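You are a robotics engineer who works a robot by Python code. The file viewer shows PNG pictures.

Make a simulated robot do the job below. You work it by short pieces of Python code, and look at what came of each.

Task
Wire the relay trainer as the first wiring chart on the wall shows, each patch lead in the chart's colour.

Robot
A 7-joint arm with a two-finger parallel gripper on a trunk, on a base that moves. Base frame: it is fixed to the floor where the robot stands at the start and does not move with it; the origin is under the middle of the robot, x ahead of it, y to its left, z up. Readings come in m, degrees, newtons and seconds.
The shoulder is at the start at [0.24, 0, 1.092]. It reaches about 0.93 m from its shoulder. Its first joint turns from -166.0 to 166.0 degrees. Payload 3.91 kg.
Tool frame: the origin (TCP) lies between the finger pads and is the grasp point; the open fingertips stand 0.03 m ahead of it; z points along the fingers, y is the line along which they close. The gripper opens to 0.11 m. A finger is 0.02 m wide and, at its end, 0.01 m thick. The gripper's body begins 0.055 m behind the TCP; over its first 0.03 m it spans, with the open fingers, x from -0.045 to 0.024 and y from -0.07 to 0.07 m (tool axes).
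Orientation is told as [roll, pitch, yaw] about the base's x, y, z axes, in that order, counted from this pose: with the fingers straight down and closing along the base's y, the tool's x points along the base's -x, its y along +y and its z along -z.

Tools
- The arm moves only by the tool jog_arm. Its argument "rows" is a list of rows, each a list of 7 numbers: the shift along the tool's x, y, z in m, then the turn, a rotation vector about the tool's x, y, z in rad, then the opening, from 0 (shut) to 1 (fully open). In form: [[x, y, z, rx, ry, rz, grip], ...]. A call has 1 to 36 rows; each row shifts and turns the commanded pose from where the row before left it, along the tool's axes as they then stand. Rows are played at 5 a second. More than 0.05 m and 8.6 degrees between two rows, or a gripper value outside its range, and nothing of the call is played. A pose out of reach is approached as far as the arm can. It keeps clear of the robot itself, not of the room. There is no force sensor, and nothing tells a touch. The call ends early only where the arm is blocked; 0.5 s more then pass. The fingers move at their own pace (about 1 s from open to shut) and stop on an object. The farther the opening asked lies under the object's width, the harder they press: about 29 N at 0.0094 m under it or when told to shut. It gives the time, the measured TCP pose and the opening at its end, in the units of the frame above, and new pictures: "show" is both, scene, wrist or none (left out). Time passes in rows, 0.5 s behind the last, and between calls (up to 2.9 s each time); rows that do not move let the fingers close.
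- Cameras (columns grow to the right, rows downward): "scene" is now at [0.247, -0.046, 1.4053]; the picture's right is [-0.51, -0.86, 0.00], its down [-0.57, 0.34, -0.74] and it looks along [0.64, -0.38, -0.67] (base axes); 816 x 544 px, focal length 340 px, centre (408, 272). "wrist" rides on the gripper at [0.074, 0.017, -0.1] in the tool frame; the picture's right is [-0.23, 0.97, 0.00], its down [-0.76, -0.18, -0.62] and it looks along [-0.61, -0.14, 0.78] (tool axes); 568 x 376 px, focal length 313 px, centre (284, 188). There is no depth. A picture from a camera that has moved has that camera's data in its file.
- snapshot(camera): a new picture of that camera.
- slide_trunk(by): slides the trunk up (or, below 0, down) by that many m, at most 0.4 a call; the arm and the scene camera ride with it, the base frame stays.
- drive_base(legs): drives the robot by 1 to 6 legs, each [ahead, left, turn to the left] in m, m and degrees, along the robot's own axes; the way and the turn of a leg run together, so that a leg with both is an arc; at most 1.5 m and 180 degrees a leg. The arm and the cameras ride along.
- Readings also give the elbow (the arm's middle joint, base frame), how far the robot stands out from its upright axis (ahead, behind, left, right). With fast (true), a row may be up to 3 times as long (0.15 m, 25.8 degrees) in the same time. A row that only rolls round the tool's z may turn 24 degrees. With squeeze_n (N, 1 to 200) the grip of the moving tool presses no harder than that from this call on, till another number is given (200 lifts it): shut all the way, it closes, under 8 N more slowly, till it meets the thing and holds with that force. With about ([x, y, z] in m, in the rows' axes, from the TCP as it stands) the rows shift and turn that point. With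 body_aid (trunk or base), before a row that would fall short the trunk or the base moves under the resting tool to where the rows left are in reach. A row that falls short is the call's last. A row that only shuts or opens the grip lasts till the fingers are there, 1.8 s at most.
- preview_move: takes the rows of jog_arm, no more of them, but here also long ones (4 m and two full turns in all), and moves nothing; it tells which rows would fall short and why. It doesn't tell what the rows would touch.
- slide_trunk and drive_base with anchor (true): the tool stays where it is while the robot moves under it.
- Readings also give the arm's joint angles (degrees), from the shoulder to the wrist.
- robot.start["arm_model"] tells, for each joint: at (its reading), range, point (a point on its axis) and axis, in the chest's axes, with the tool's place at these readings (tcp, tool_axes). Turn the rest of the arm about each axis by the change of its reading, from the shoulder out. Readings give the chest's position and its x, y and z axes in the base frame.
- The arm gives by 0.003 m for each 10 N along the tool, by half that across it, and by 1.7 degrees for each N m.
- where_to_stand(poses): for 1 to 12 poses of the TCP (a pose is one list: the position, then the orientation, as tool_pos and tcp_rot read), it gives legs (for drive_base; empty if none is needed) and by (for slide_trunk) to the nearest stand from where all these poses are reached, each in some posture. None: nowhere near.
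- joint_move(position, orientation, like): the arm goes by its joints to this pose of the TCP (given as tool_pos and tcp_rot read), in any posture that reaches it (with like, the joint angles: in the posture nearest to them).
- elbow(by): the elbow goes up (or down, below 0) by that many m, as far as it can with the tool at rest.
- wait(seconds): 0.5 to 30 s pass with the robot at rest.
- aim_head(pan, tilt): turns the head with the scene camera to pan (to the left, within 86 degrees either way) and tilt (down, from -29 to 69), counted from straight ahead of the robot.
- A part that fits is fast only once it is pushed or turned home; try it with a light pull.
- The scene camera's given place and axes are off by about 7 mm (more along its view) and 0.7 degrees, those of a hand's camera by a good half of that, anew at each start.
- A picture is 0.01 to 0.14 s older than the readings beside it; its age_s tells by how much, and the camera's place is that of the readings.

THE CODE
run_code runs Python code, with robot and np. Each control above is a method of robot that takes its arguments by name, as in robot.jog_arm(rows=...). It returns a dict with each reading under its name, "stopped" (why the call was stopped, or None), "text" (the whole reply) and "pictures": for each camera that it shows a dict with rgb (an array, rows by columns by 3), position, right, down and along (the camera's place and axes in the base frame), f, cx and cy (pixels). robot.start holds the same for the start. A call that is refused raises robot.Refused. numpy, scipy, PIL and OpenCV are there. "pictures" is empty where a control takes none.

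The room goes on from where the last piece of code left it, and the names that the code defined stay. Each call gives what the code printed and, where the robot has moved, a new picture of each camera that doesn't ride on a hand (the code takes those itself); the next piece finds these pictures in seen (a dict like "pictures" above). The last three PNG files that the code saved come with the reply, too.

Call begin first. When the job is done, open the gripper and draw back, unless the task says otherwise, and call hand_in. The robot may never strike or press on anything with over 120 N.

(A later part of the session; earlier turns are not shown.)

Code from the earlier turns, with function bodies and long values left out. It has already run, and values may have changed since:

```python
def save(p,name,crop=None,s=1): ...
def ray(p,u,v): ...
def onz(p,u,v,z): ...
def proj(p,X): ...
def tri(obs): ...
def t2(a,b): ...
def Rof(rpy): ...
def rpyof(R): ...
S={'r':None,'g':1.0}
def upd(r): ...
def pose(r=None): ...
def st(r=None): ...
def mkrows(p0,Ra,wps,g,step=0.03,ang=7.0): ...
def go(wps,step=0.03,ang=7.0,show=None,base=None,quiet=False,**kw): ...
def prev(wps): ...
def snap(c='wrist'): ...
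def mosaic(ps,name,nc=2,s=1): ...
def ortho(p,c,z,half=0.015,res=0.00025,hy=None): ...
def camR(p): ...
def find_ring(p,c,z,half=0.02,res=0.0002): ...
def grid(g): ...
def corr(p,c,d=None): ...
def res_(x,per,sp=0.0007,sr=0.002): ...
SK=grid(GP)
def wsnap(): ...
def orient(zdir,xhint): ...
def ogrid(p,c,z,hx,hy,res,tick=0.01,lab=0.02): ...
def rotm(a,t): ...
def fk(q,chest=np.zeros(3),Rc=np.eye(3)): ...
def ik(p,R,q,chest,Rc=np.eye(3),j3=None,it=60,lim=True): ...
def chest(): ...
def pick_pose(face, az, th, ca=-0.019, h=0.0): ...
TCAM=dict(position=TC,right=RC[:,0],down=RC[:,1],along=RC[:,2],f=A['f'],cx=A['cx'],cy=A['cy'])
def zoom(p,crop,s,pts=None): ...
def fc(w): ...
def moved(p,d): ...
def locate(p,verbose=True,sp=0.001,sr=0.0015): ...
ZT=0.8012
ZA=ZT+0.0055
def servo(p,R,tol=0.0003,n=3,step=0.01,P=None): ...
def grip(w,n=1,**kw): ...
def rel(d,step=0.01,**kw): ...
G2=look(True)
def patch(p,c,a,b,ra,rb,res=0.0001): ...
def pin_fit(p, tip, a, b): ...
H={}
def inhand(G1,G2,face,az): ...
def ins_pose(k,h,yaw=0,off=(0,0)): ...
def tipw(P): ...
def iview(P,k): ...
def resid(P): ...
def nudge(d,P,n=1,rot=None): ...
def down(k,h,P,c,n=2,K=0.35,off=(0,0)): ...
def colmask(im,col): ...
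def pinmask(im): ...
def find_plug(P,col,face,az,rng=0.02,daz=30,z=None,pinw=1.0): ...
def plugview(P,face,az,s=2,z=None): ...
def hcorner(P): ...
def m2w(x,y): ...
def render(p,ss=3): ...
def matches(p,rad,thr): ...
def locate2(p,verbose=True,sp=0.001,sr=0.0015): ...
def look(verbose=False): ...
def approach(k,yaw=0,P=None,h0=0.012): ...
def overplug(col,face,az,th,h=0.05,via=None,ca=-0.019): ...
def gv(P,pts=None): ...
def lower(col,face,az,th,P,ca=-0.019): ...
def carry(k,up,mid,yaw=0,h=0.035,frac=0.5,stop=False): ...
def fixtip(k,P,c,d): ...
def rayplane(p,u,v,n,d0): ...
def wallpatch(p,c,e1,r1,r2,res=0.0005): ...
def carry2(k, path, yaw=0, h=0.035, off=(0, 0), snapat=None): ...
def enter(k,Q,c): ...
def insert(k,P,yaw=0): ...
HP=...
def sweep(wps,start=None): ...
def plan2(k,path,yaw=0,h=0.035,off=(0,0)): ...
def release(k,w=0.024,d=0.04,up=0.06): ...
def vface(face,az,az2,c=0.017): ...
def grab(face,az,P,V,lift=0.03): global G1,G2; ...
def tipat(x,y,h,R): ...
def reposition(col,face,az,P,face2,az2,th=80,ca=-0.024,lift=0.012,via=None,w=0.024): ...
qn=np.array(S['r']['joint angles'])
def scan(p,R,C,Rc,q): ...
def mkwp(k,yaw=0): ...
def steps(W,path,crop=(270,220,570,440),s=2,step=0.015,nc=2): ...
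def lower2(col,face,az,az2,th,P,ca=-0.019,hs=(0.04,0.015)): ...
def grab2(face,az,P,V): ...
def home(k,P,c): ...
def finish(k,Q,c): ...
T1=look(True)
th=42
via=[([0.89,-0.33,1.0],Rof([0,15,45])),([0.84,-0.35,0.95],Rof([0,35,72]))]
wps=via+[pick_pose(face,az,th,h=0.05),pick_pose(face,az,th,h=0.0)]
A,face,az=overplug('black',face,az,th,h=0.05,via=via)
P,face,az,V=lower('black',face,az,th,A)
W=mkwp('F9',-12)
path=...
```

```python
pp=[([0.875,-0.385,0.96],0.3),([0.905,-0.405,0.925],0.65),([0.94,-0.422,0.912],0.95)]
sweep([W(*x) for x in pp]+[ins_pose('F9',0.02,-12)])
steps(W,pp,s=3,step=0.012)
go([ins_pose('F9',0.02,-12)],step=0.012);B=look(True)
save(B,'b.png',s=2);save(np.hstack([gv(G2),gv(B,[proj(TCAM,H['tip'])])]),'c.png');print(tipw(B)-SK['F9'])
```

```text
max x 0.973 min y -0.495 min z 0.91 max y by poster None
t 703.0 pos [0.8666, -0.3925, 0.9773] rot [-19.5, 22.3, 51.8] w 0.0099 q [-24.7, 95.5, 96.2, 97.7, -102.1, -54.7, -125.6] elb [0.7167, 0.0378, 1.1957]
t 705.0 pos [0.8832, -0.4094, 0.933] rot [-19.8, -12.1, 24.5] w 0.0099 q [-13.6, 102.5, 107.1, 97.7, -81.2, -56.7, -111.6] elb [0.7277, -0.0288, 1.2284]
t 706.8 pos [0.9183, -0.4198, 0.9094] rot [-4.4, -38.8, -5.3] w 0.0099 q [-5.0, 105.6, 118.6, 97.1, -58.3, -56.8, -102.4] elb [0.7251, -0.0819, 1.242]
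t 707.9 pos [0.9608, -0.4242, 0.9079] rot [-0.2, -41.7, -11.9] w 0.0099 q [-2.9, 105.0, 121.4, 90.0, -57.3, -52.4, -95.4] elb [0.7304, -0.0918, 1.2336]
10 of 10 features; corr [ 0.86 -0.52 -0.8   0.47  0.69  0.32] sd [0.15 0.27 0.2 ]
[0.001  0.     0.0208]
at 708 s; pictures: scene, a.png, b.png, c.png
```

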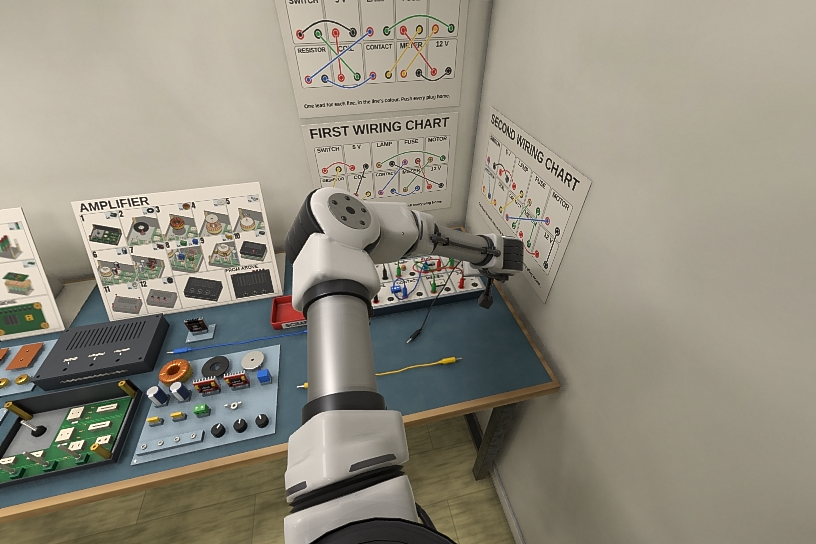

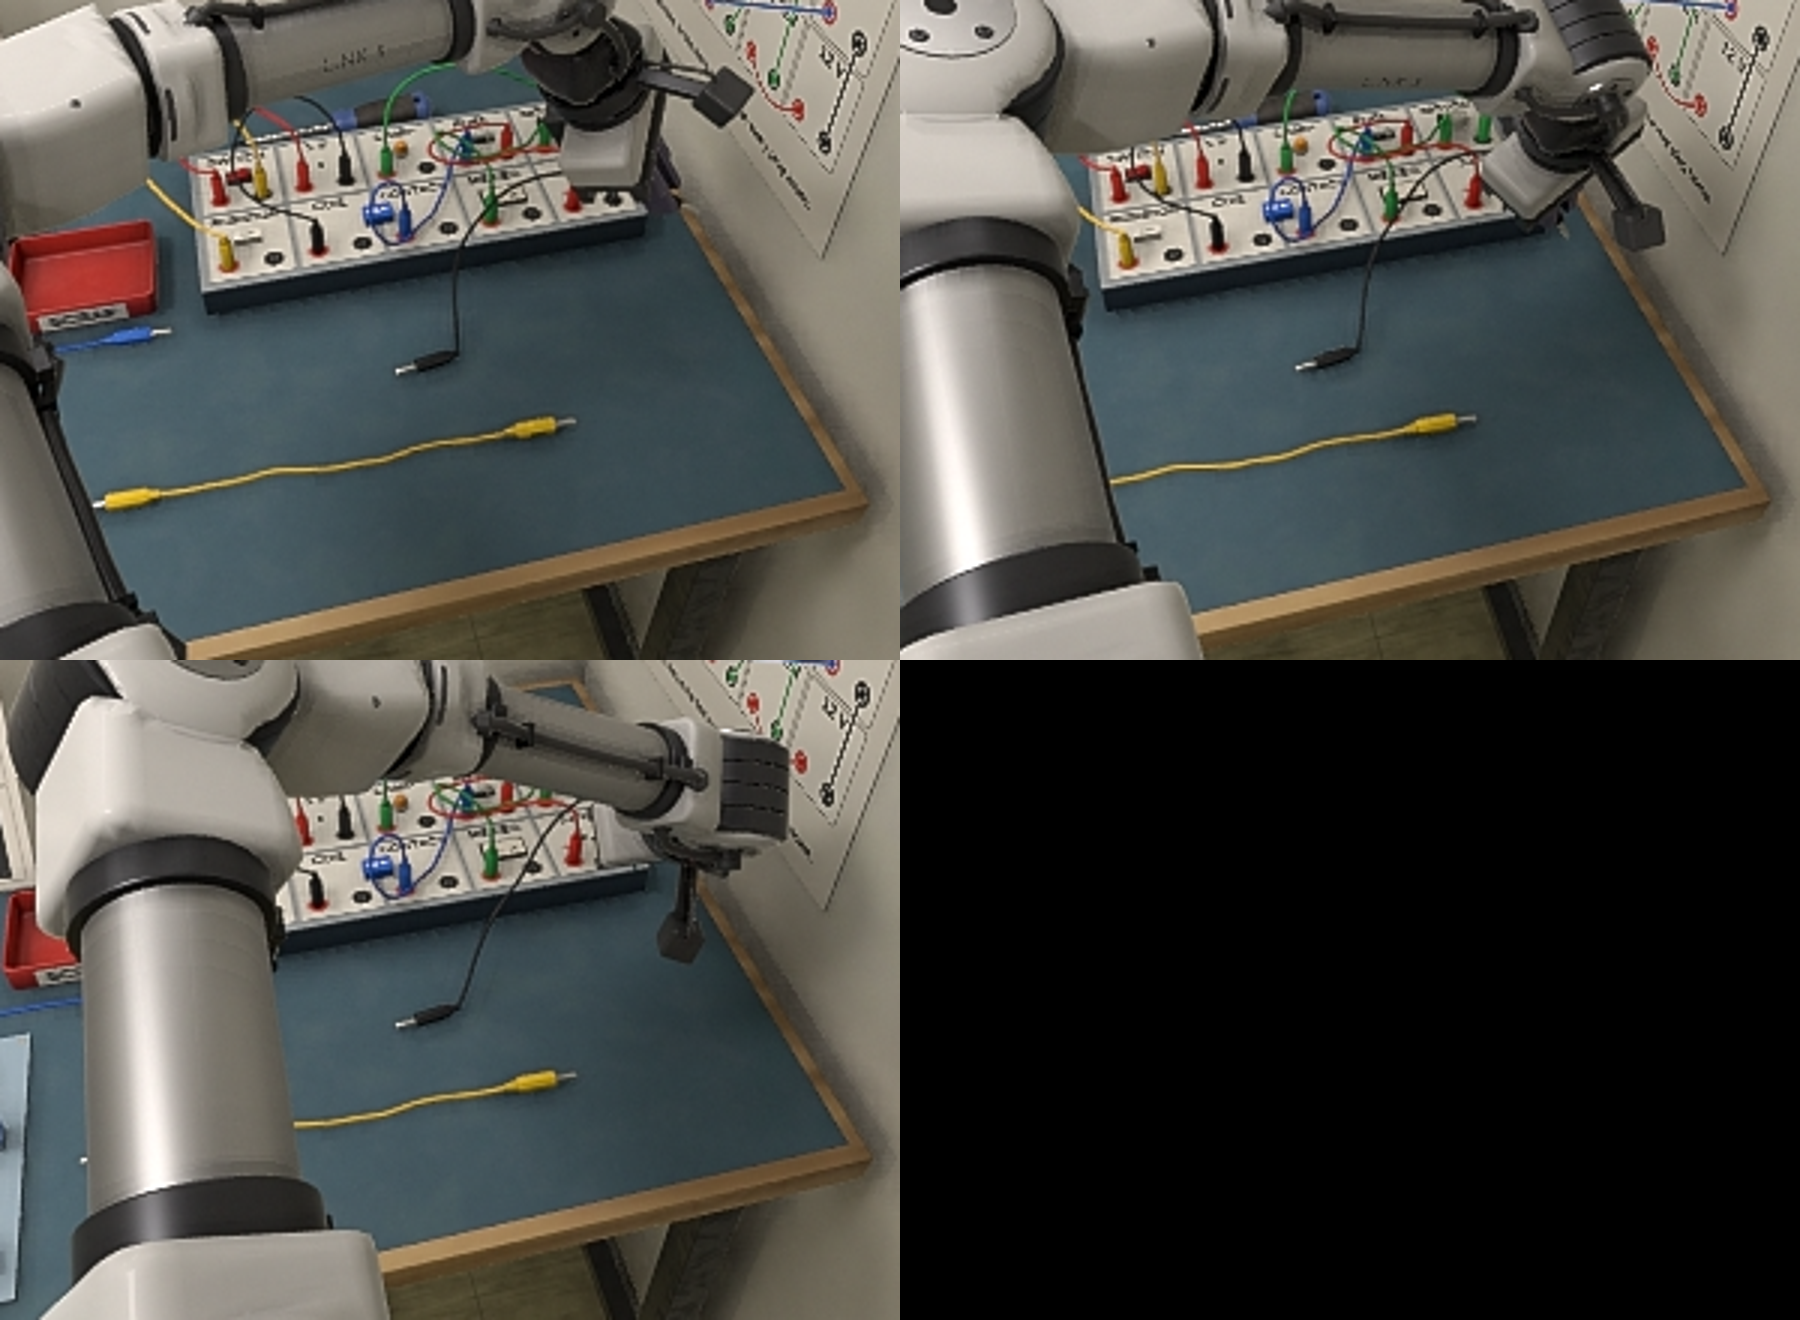

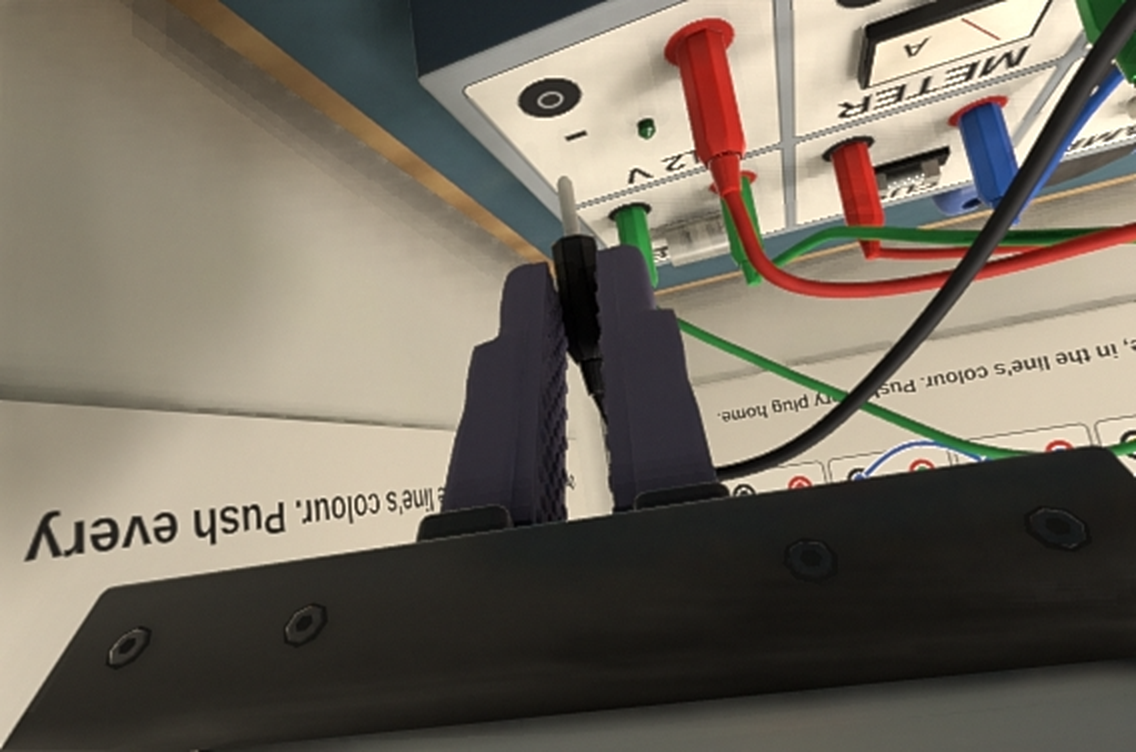

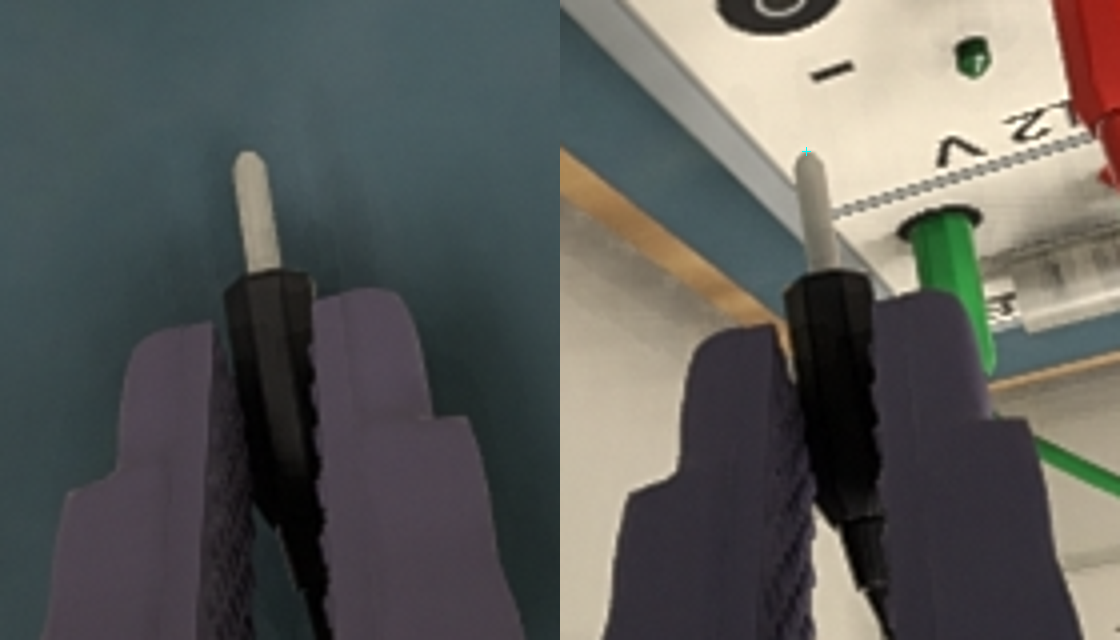

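```python
Q,c,ok=insert('F9',B,-12)
print(ok)
if ok:
    release('F9',w=0.021);S1=snap('scene');save(zoom(S1,(290,220,560,430),5),'b.png')
```

```text
tip at [-0.08 -0.23 12.1 ] axis [-0.07  0.36] 10
h 7.0: tip at [-0.34  0.15  5.84] cmd [0. 0. 7.] axis [-0.04  0.37] 7 rings, w 0.0099
h 3.0: tip at [-0.06  0.2   3.57] cmd [0. 0. 3.] axis [-0.04  0.41] 8 rings, w 0.0099
h -4.0: tip at [ 0.3   0.19 -4.03] cmd [ 0.  0. -4.] axis [-0.01  0.38] 8 rings, w 0.0099
h -11.0: tip at [ 0.62  0.03 -9.55] cmd [  0.   0. -11.] axis [0.19 0.3 ] 7 rings, w 0.0099
h -17.0: tip at [  0.87   0.03 -12.24] cmd [  0.   0. -17.] axis [0.42 0.21] 5 rings, w 0.0099
h -21.5: tip at [  0.8   -0.01 -13.91] cmd [  0.    0.  -21.5] axis [0.73 0.25] 4 rings, w 0.0099
h -23.8: tip at [  0.72  -0.01 -17.81] cmd [  0.    0.  -23.8] axis [0.6  0.27] 4 rings, w 0.0099
h -25.8: tip at [  0.45  -0.06 -17.69] cmd [  0.    0.  -25.8] axis [0.69 0.2 ] 4 rings, w 0.0099
h -18.5: tip at [  0.54  -0.03 -17.81] cmd [  0.     0.   -18.49] axis [0.44 0.3 ] 4 rings, w 0.0099
home
True
t 718.8 pos [0.921, -0.4147, 0.9613] rot [0.4, -42.0, -12.3] w 0.0207 q [-7.9, 109.0, 114.1, 100.4, -58.4, -59.9, -96.1] elb [0.7236, -0.0639, 1.2625]
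at 719 s; pictures: scene, c.png, a.png, b.png
```

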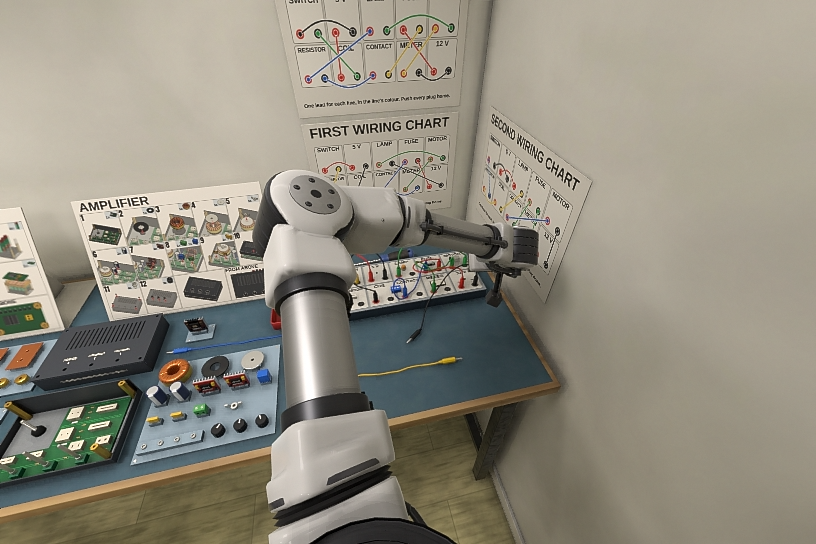

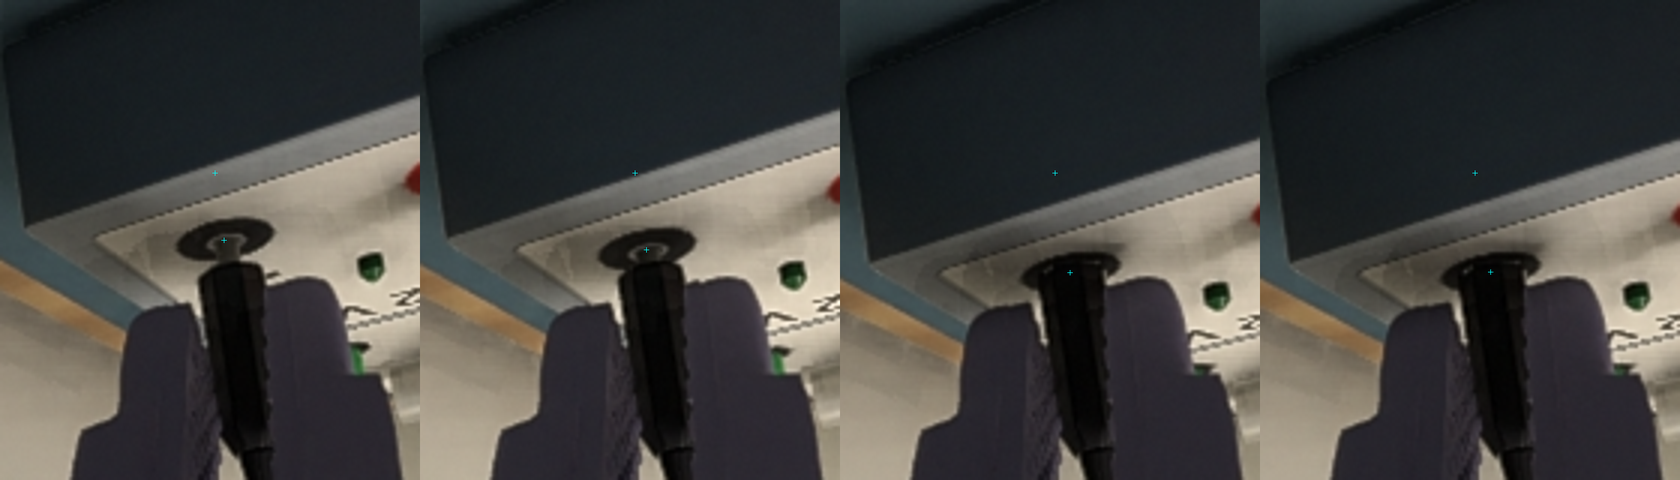

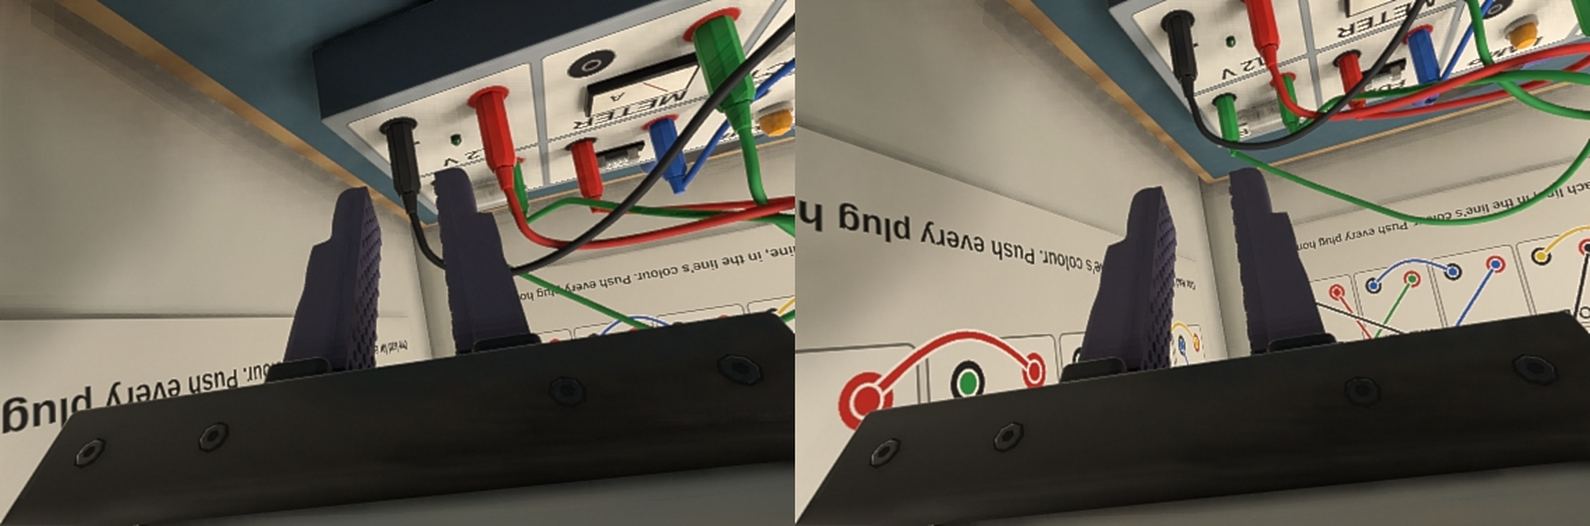

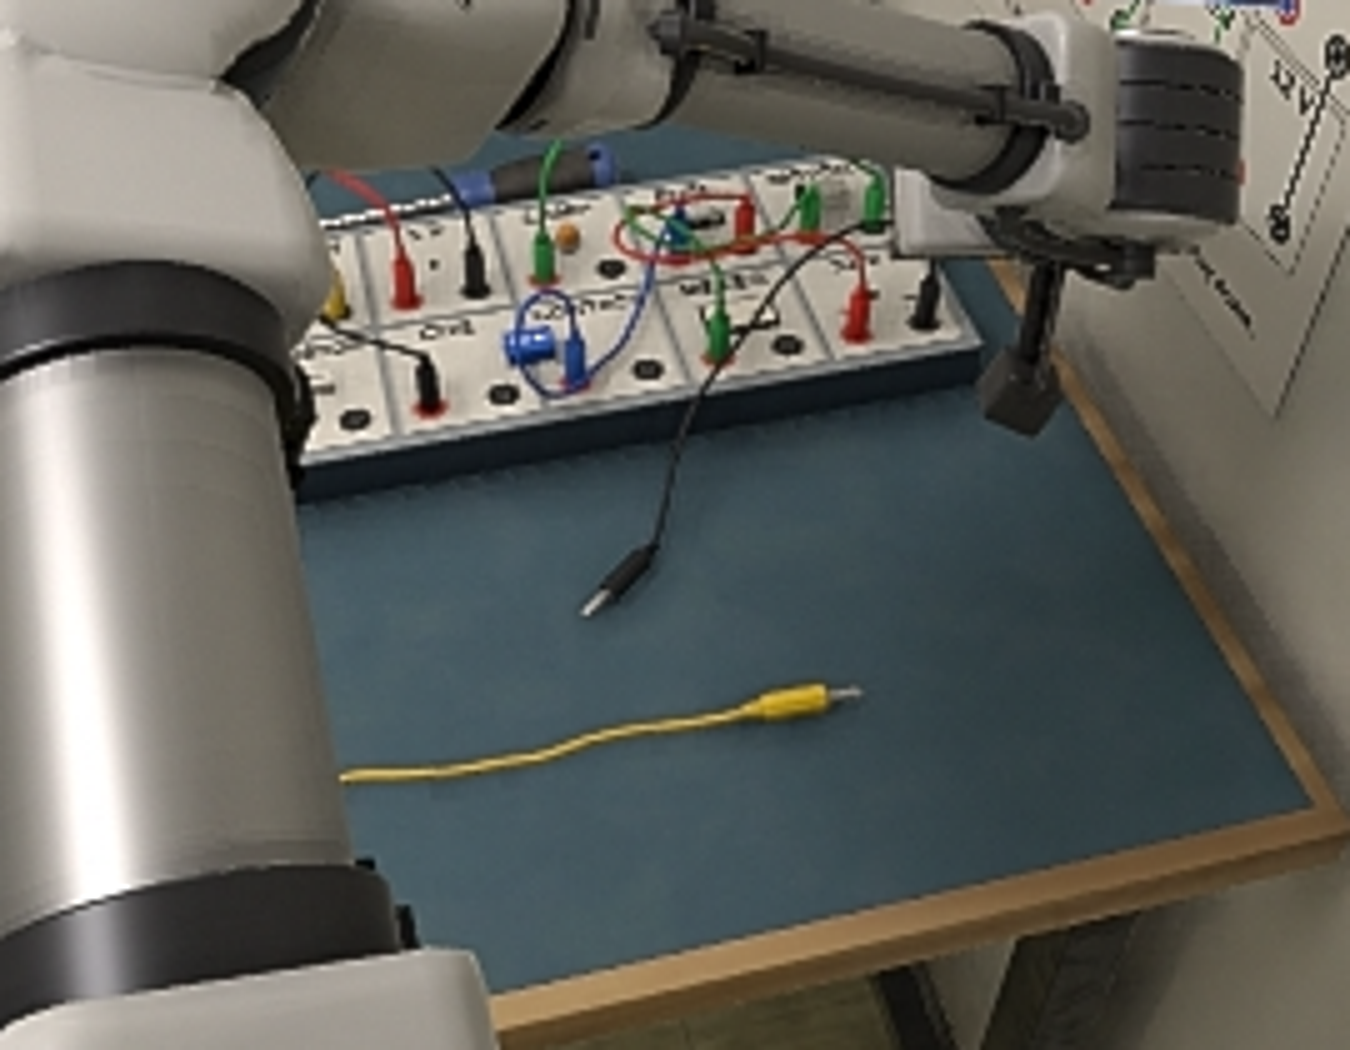

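```python
f_=onz(S1,412,338.4,ZA);r_=onz(S1,421.2,329,ZA);az=np.degrees(np.arctan2(*(f_-r_)[[1,0]]));print(f_,r_,az)
face=f_[:2]+[0,0.015]
via=[([0.88,-0.33,1.0],Rof([0,-15,-25]))]
pk=pick_pose(face,az-8,84,h=0.07,ca=-0.024);sweep(via+[pk]);prev(via+[pk])
go(via+[pk]);A=look(True);face,az,s=find_plug(A,'black',face,az);save(plugview(A,face,az),'a.png')
```

```text
[ 0.8727 -0.242   0.8067] [ 0.8941 -0.2714  0.8067] 126.06995363951012
max x 0.974 min y -0.485 min z 0.952 max y by poster None
every row is in reach
t 721.7 pos [0.8786, -0.2421, 0.9009] rot [-0.5, 5.9, -61.9] w 0.0207 q [-24.9, 98.1, 106.3, 92.6, -98.6, -79.4, -3.4] elb [0.7156, 0.0391, 1.2]
4 of 4 features; corr [-0.56 -0.24 -1.37 -0.46  0.04  0.65] sd [0.25 0.29 0.28]
plug black score 1.29 [ 0.8742 -0.2257] 125.06995363951012
at 722 s; pictures: scene, a.png
```

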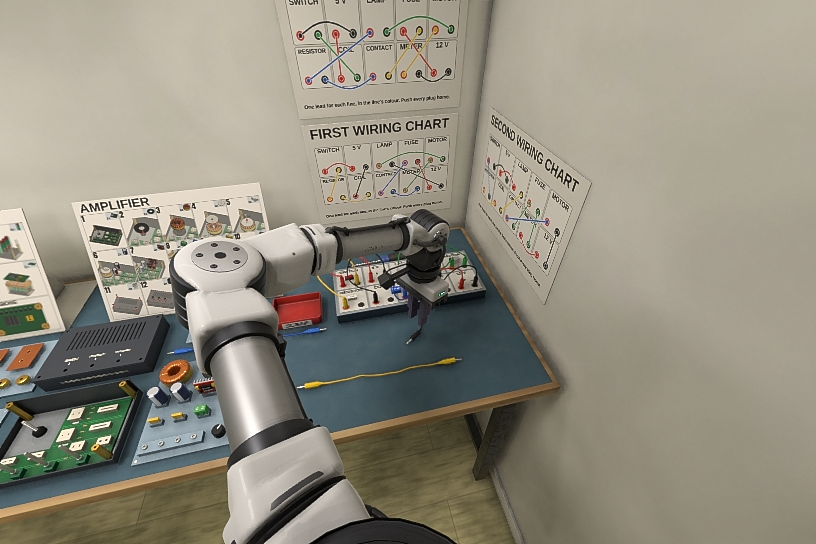

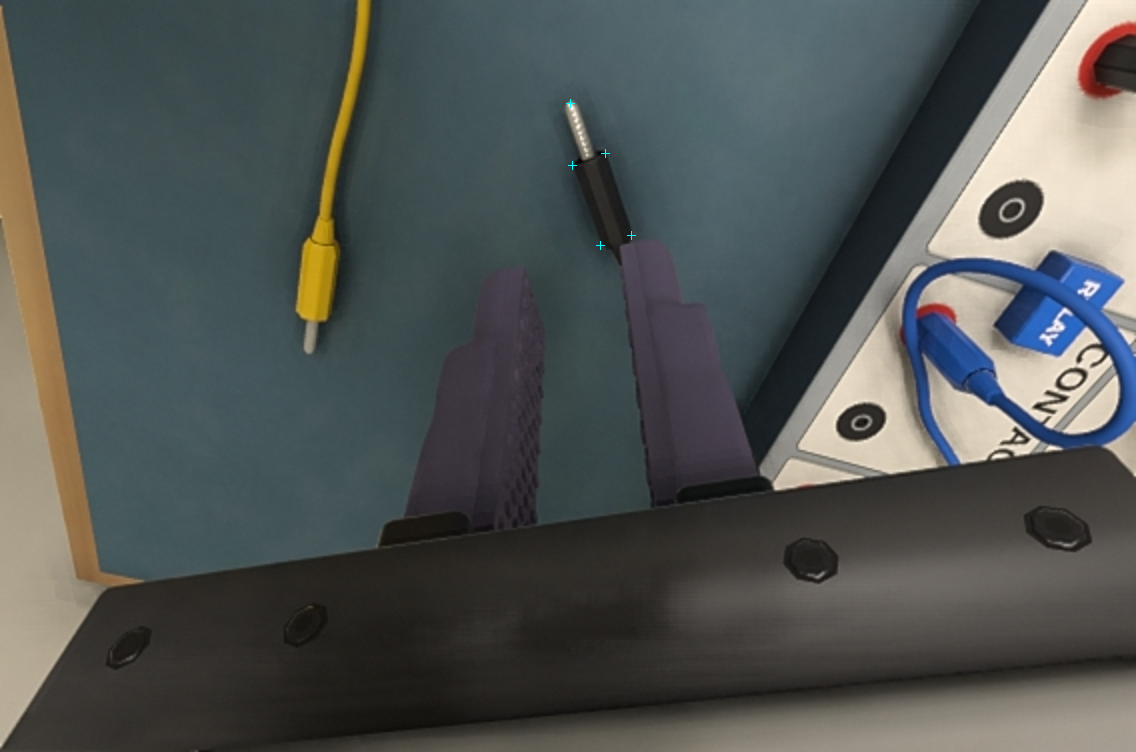

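```python
u=lambda a:np.array([np.cos(np.radians(a)),np.sin(np.radians(a))])
TH=84;CA=-0.025
cen=[((0.855,-0.285),135),((0.83,-0.335),180),((0.825,-0.375),225),((0.821,-0.395),267)]
mv=[pick_pose(np.array(c_)+0.015*u(a_),a_,TH,h=0.02,ca=CA) for c_,a_ in cen]
g0=pick_pose(vface(face,az,118,0.015),118,TH,h=0.0015,ca=CA);g1=pick_pose(np.array(cen[-1][0])+0.015*u(267),267,TH,h=0.001,ca=CA)
sweep([g0]+mv+[g1]);prev([g0]+mv+[g1])
X=g0[0]+HP@g0[1].T;print(X[:8].round(3))
```

```text
max x 0.978 min y -0.48 min z 0.883 max y by poster None
every row is in reach
[[ 0.845 -0.321  0.883]
 [ 0.848 -0.326  0.938]
 [ 0.973 -0.253  0.883]
 [ 0.975 -0.258  0.938]
 [ 0.811 -0.257  0.891]
 [ 0.814 -0.262  0.946]
 [ 0.938 -0.189  0.891]
 [ 0.941 -0.194  0.946]]
at 722 s; pictures: scene
```

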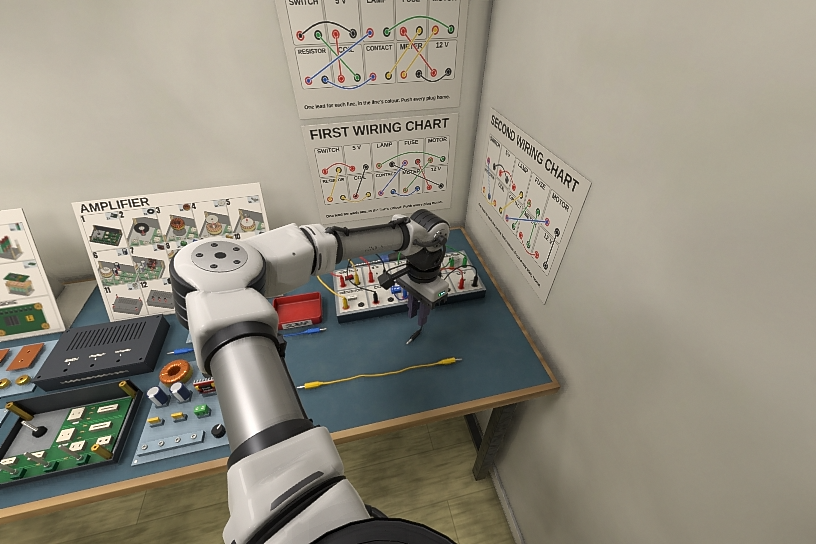

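```python
grip(0.025,2)
go([pick_pose(vface(face,az,118,0.015),118,TH,h=0.016,ca=CA)],step=0.012,base=A['toolc']);P=look()
f2,a2,s=find_plug(P,'black',face,az,rng=0.008,daz=15);V=[gv(P)]
if s<0.8 or np.linalg.norm(f2-face)>0.005: save(plugview(P,f2,a2),'a.png');raise Exception('plug not clear')
face,az=f2,a2
go([pick_pose(vface(face,az,118,0.015),118,TH,h=0.0015,ca=CA)],step=0.005,base=P['toolc'],quiet=True);V.append(gv(wsnap()))
grip(0,2,squeeze_n=15);V.append(gv(wsnap()));print('width',S['r']['grip_width']);assert 0.009<S['r']['grip_width']<0.0125
rel([0,0,0.018],quiet=True);VS=[]
for w in mv:
    r=go([w],step=0.012);assert not r['stopped'];VS.append(zoom(snap('scene'),(340,220,560,400),4))
P=look();V.append(gv(P));mosaic(V,'b.png',nc=4,s=0.7);mosaic(VS,'a.png',nc=2)
```

```text
t 724.3 pos [0.8872, -0.2426, 0.8494] rot [0.1, 6.0, -61.9] w 0.0249 q [-23.1, 93.4, 110.0, 89.2, -94.1, -76.1, -3.0] elb [0.7192, 0.0291, 1.1744]
plug black score 1.30 [ 0.8746 -0.2264] 125.56995363951012
width 0.0103
t 729.0 pos [0.8574, -0.2883, 0.852] rot [-0.1, 6.6, -44.7] w 0.0103 q [-19.0, 92.2, 108.5, 90.1, -95.4, -77.4, -24.8] elb [0.7248, 0.0071, 1.1692]
t 730.8 pos [0.8322, -0.3359, 0.8512] rot [-0.1, 5.8, -0.1] w 0.0103 q [-16.3, 90.1, 106.9, 91.5, -95.5, -74.5, -73.7] elb [0.734, -0.0115, 1.1622]
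t 732.7 pos [0.8275, -0.3717, 0.8524] rot [0.0, 6.2, 44.9] w 0.0103 q [-13.9, 90.7, 105.9, 91.5, -95.6, -70.8, -121.0] elb [0.7317, -0.0259, 1.1555]
t 734.5 pos [0.8222, -0.3927, 0.851] rot [-0.1, 5.9, 87.1] w 0.0103 q [-12.0, 92.2, 107.6, 93.7, -92.4, -66.4, -167.9] elb [0.7344, -0.0372, 1.1649]
at 735 s; pictures: scene, b.png, a.png
```

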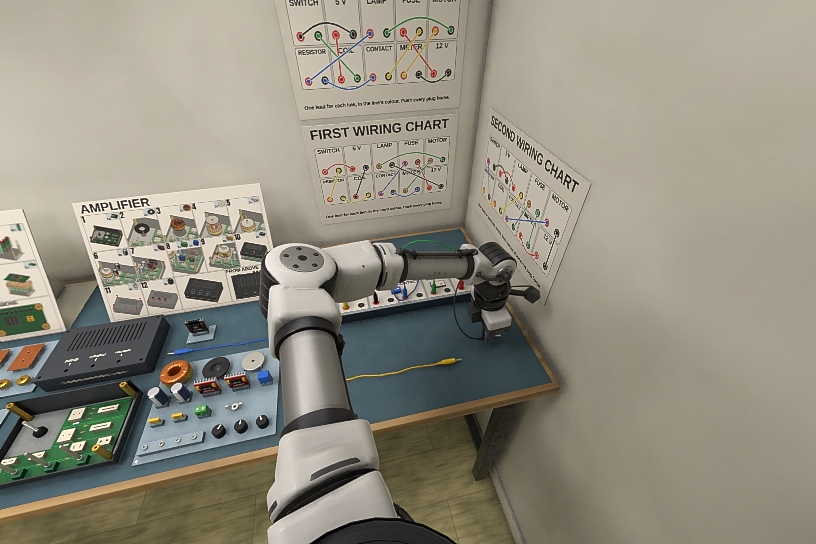

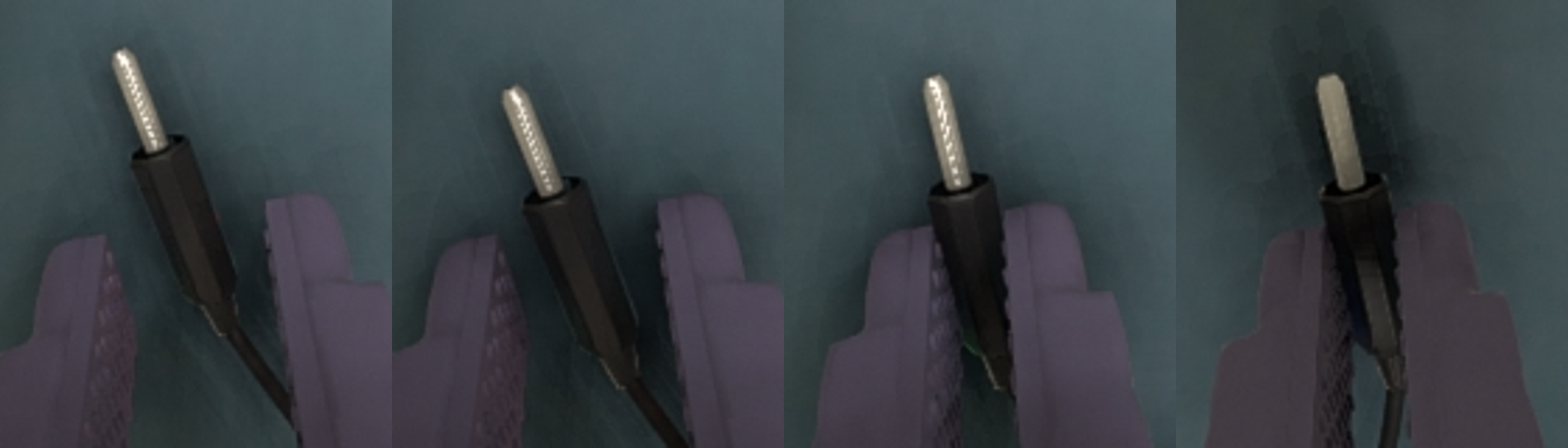

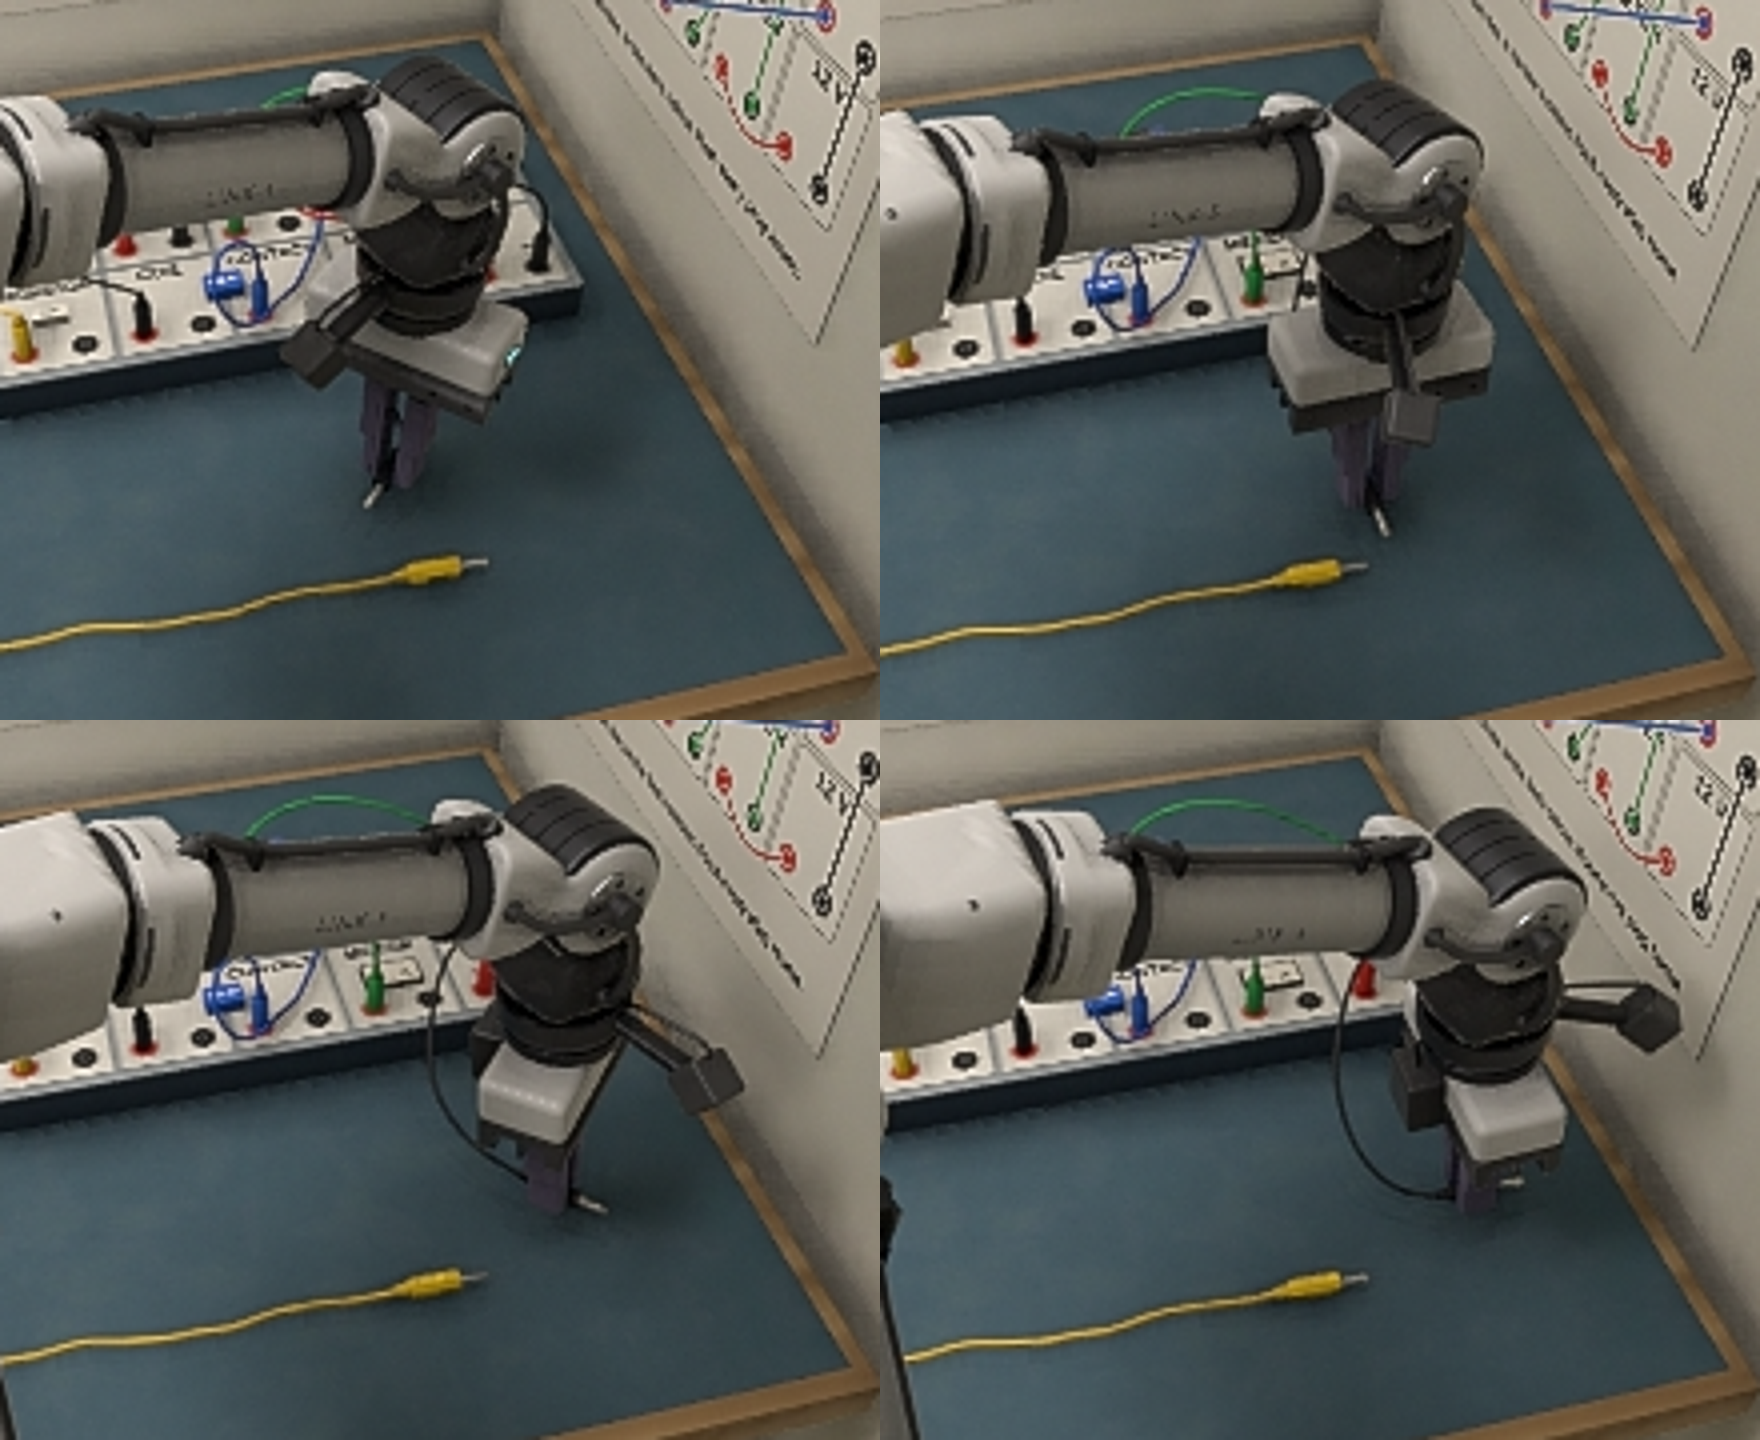

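```python
face2=np.array(cen[-1][0])+0.015*u(267)
go([g1],step=0.005,base=P['toolc']);V=[gv(wsnap())]
grip(0.028,2);V.append(gv(wsnap()));rel([0,0,0.05],step=0.015);A=look();V.append(gv(A));mosaic(V,'b.png',nc=3,s=0.8)
face,az,s=find_plug(A,'black',face2,-93);save(plugview(A,face,az),'a.png');save(zoom(snap('scene'),(340,220,560,400),5),'c.png')
```

```text
t 735.7 pos [0.8206, -0.3916, 0.8341] rot [-0.1, 5.9, 86.9] w 0.0103 q [-11.8, 90.5, 108.7, 93.0, -90.7, -65.4, -167.7] elb [0.7337, -0.0364, 1.1525]
t 737.8 pos [0.8206, -0.3917, 0.883] rot [-0.1, 6.0, 86.9] w 0.0281 q [-13.1, 93.3, 105.0, 95.1, -93.2, -68.9, -167.9] elb [0.7338, -0.0334, 1.1809]
plug black score 1.04 [ 0.8108 -0.4044] -127.0
at 738 s; pictures: scene, b.png, a.png, c.png
```

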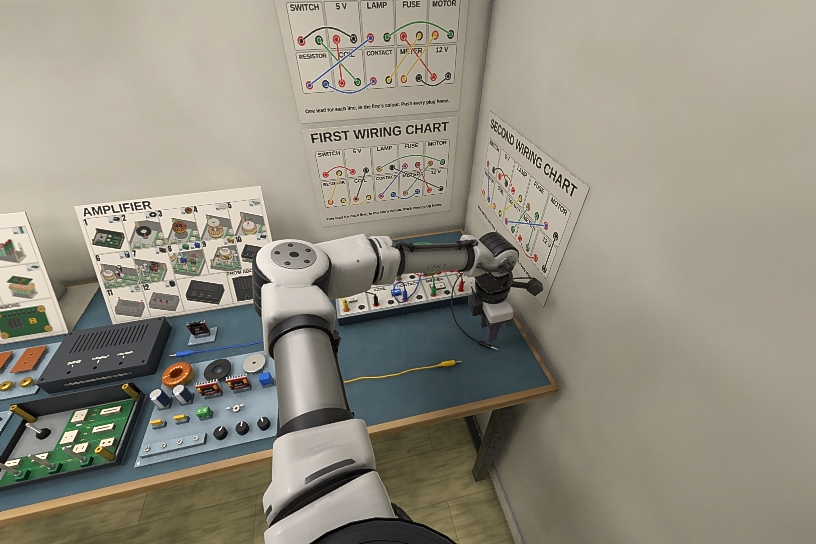

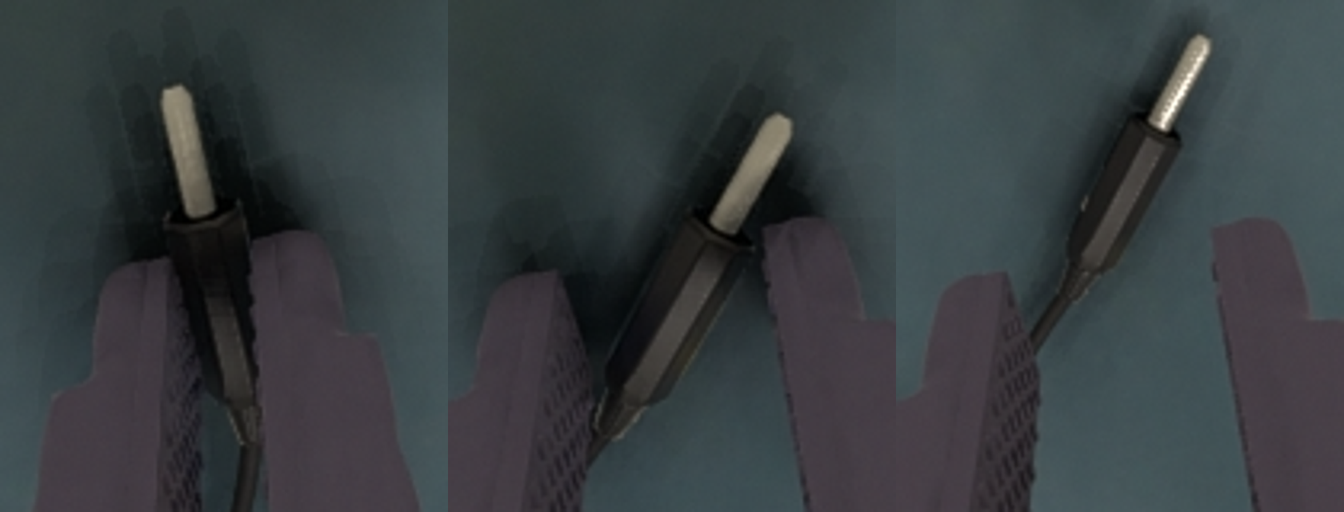

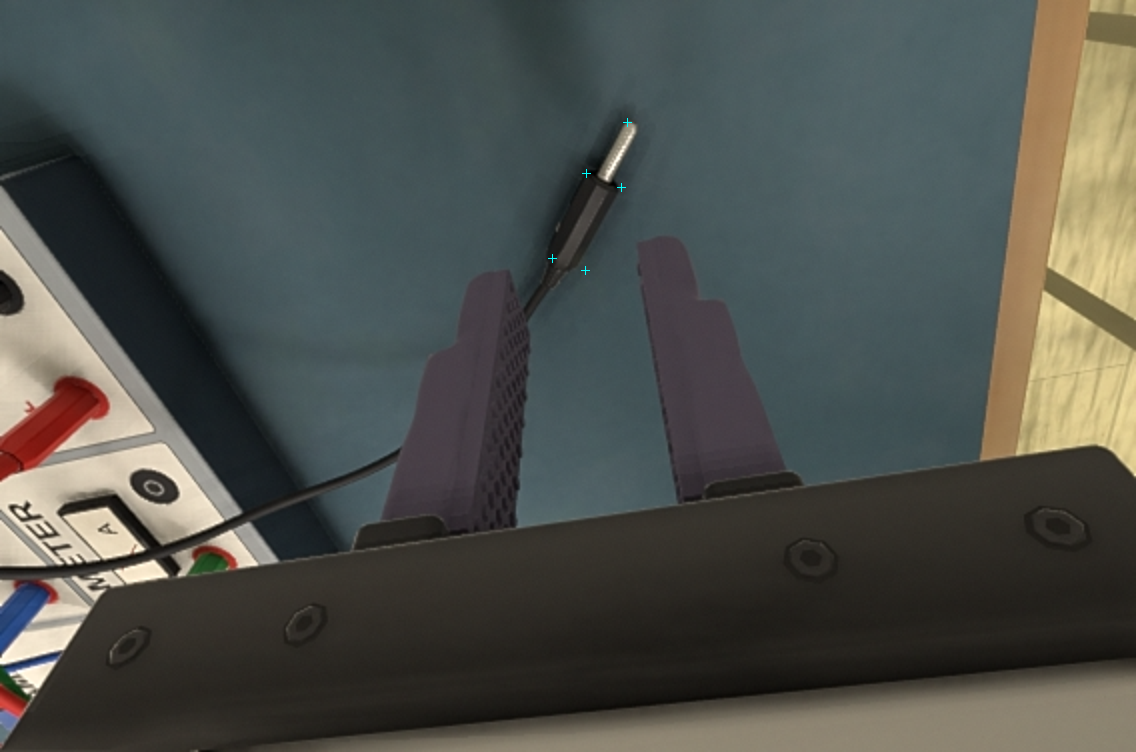

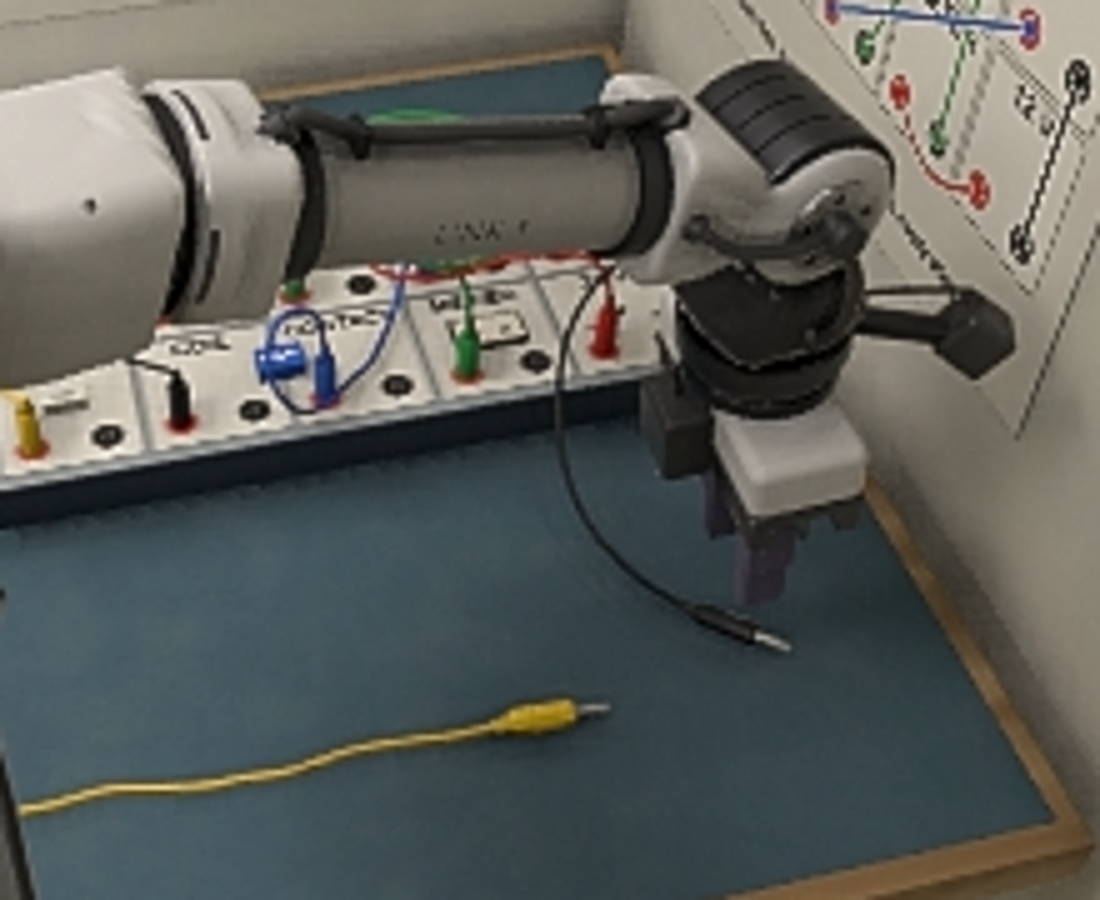

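```python
face,az,s=find_plug(A,'black',face,-135,rng=0.01,daz=15)
th=40;C,Rc=chest()
for a2 in (-112,-120,-128):
    w=pick_pose(vface(face,az,a2),a2,th,h=0);X=w[0]+HP@w[1].T
    print(a2,[x.round(3).tolist() for x in X if x[0]>0.93 and x[2]<0.95])
    print([(x[0],float(x[1]),float(x[2]),x[3][5]) for x in scan(*w,C,Rc,qn) if x[1]>1.03])
```

```text
plug black score 1.34 [ 0.811  -0.4044] -132.0
-112 [[0.939, -0.295, 0.863], [0.945, -0.248, 0.885], [0.971, -0.184, 0.943]]
[(100, 1.039, 46.0, -54), (105, 1.065, 38.7, -50), (110, 1.091, 30.5, -46), (115, 1.116, 21.5, -43), (120, 1.14, 11.8, -40), (125, 1.162, 1.5, -39)]
-120 [[0.93, -0.349, 0.827], [0.951, -0.313, 0.863], [0.964, -0.266, 0.885], [0.999, -0.206, 0.943]]
[(100, 1.048, 40.2, -61), (105, 1.071, 33.3, -57), (110, 1.094, 25.9, -54), (115, 1.117, 18.0, -51), (120, 1.138, 9.8, -49), (125, 1.158, 1.3, -48)]
-128 [[0.935, -0.364, 0.827], [0.961, -0.331, 0.863], [0.932, -0.368, 0.919], [0.98, -0.287, 0.885], [1.023, -0.233, 0.943]]
[(95, 1.036, 42.2, -71), (100, 1.056, 36.2, -68), (105, 1.076, 29.9, -65), (110, 1.096, 23.2, -62), (115, 1.116, 16.2, -60), (120, 1.134, 9.0, -58), (125, 1.152, 1.7, -56)]
at 738 s; pictures: none, as the robot has not moved
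```

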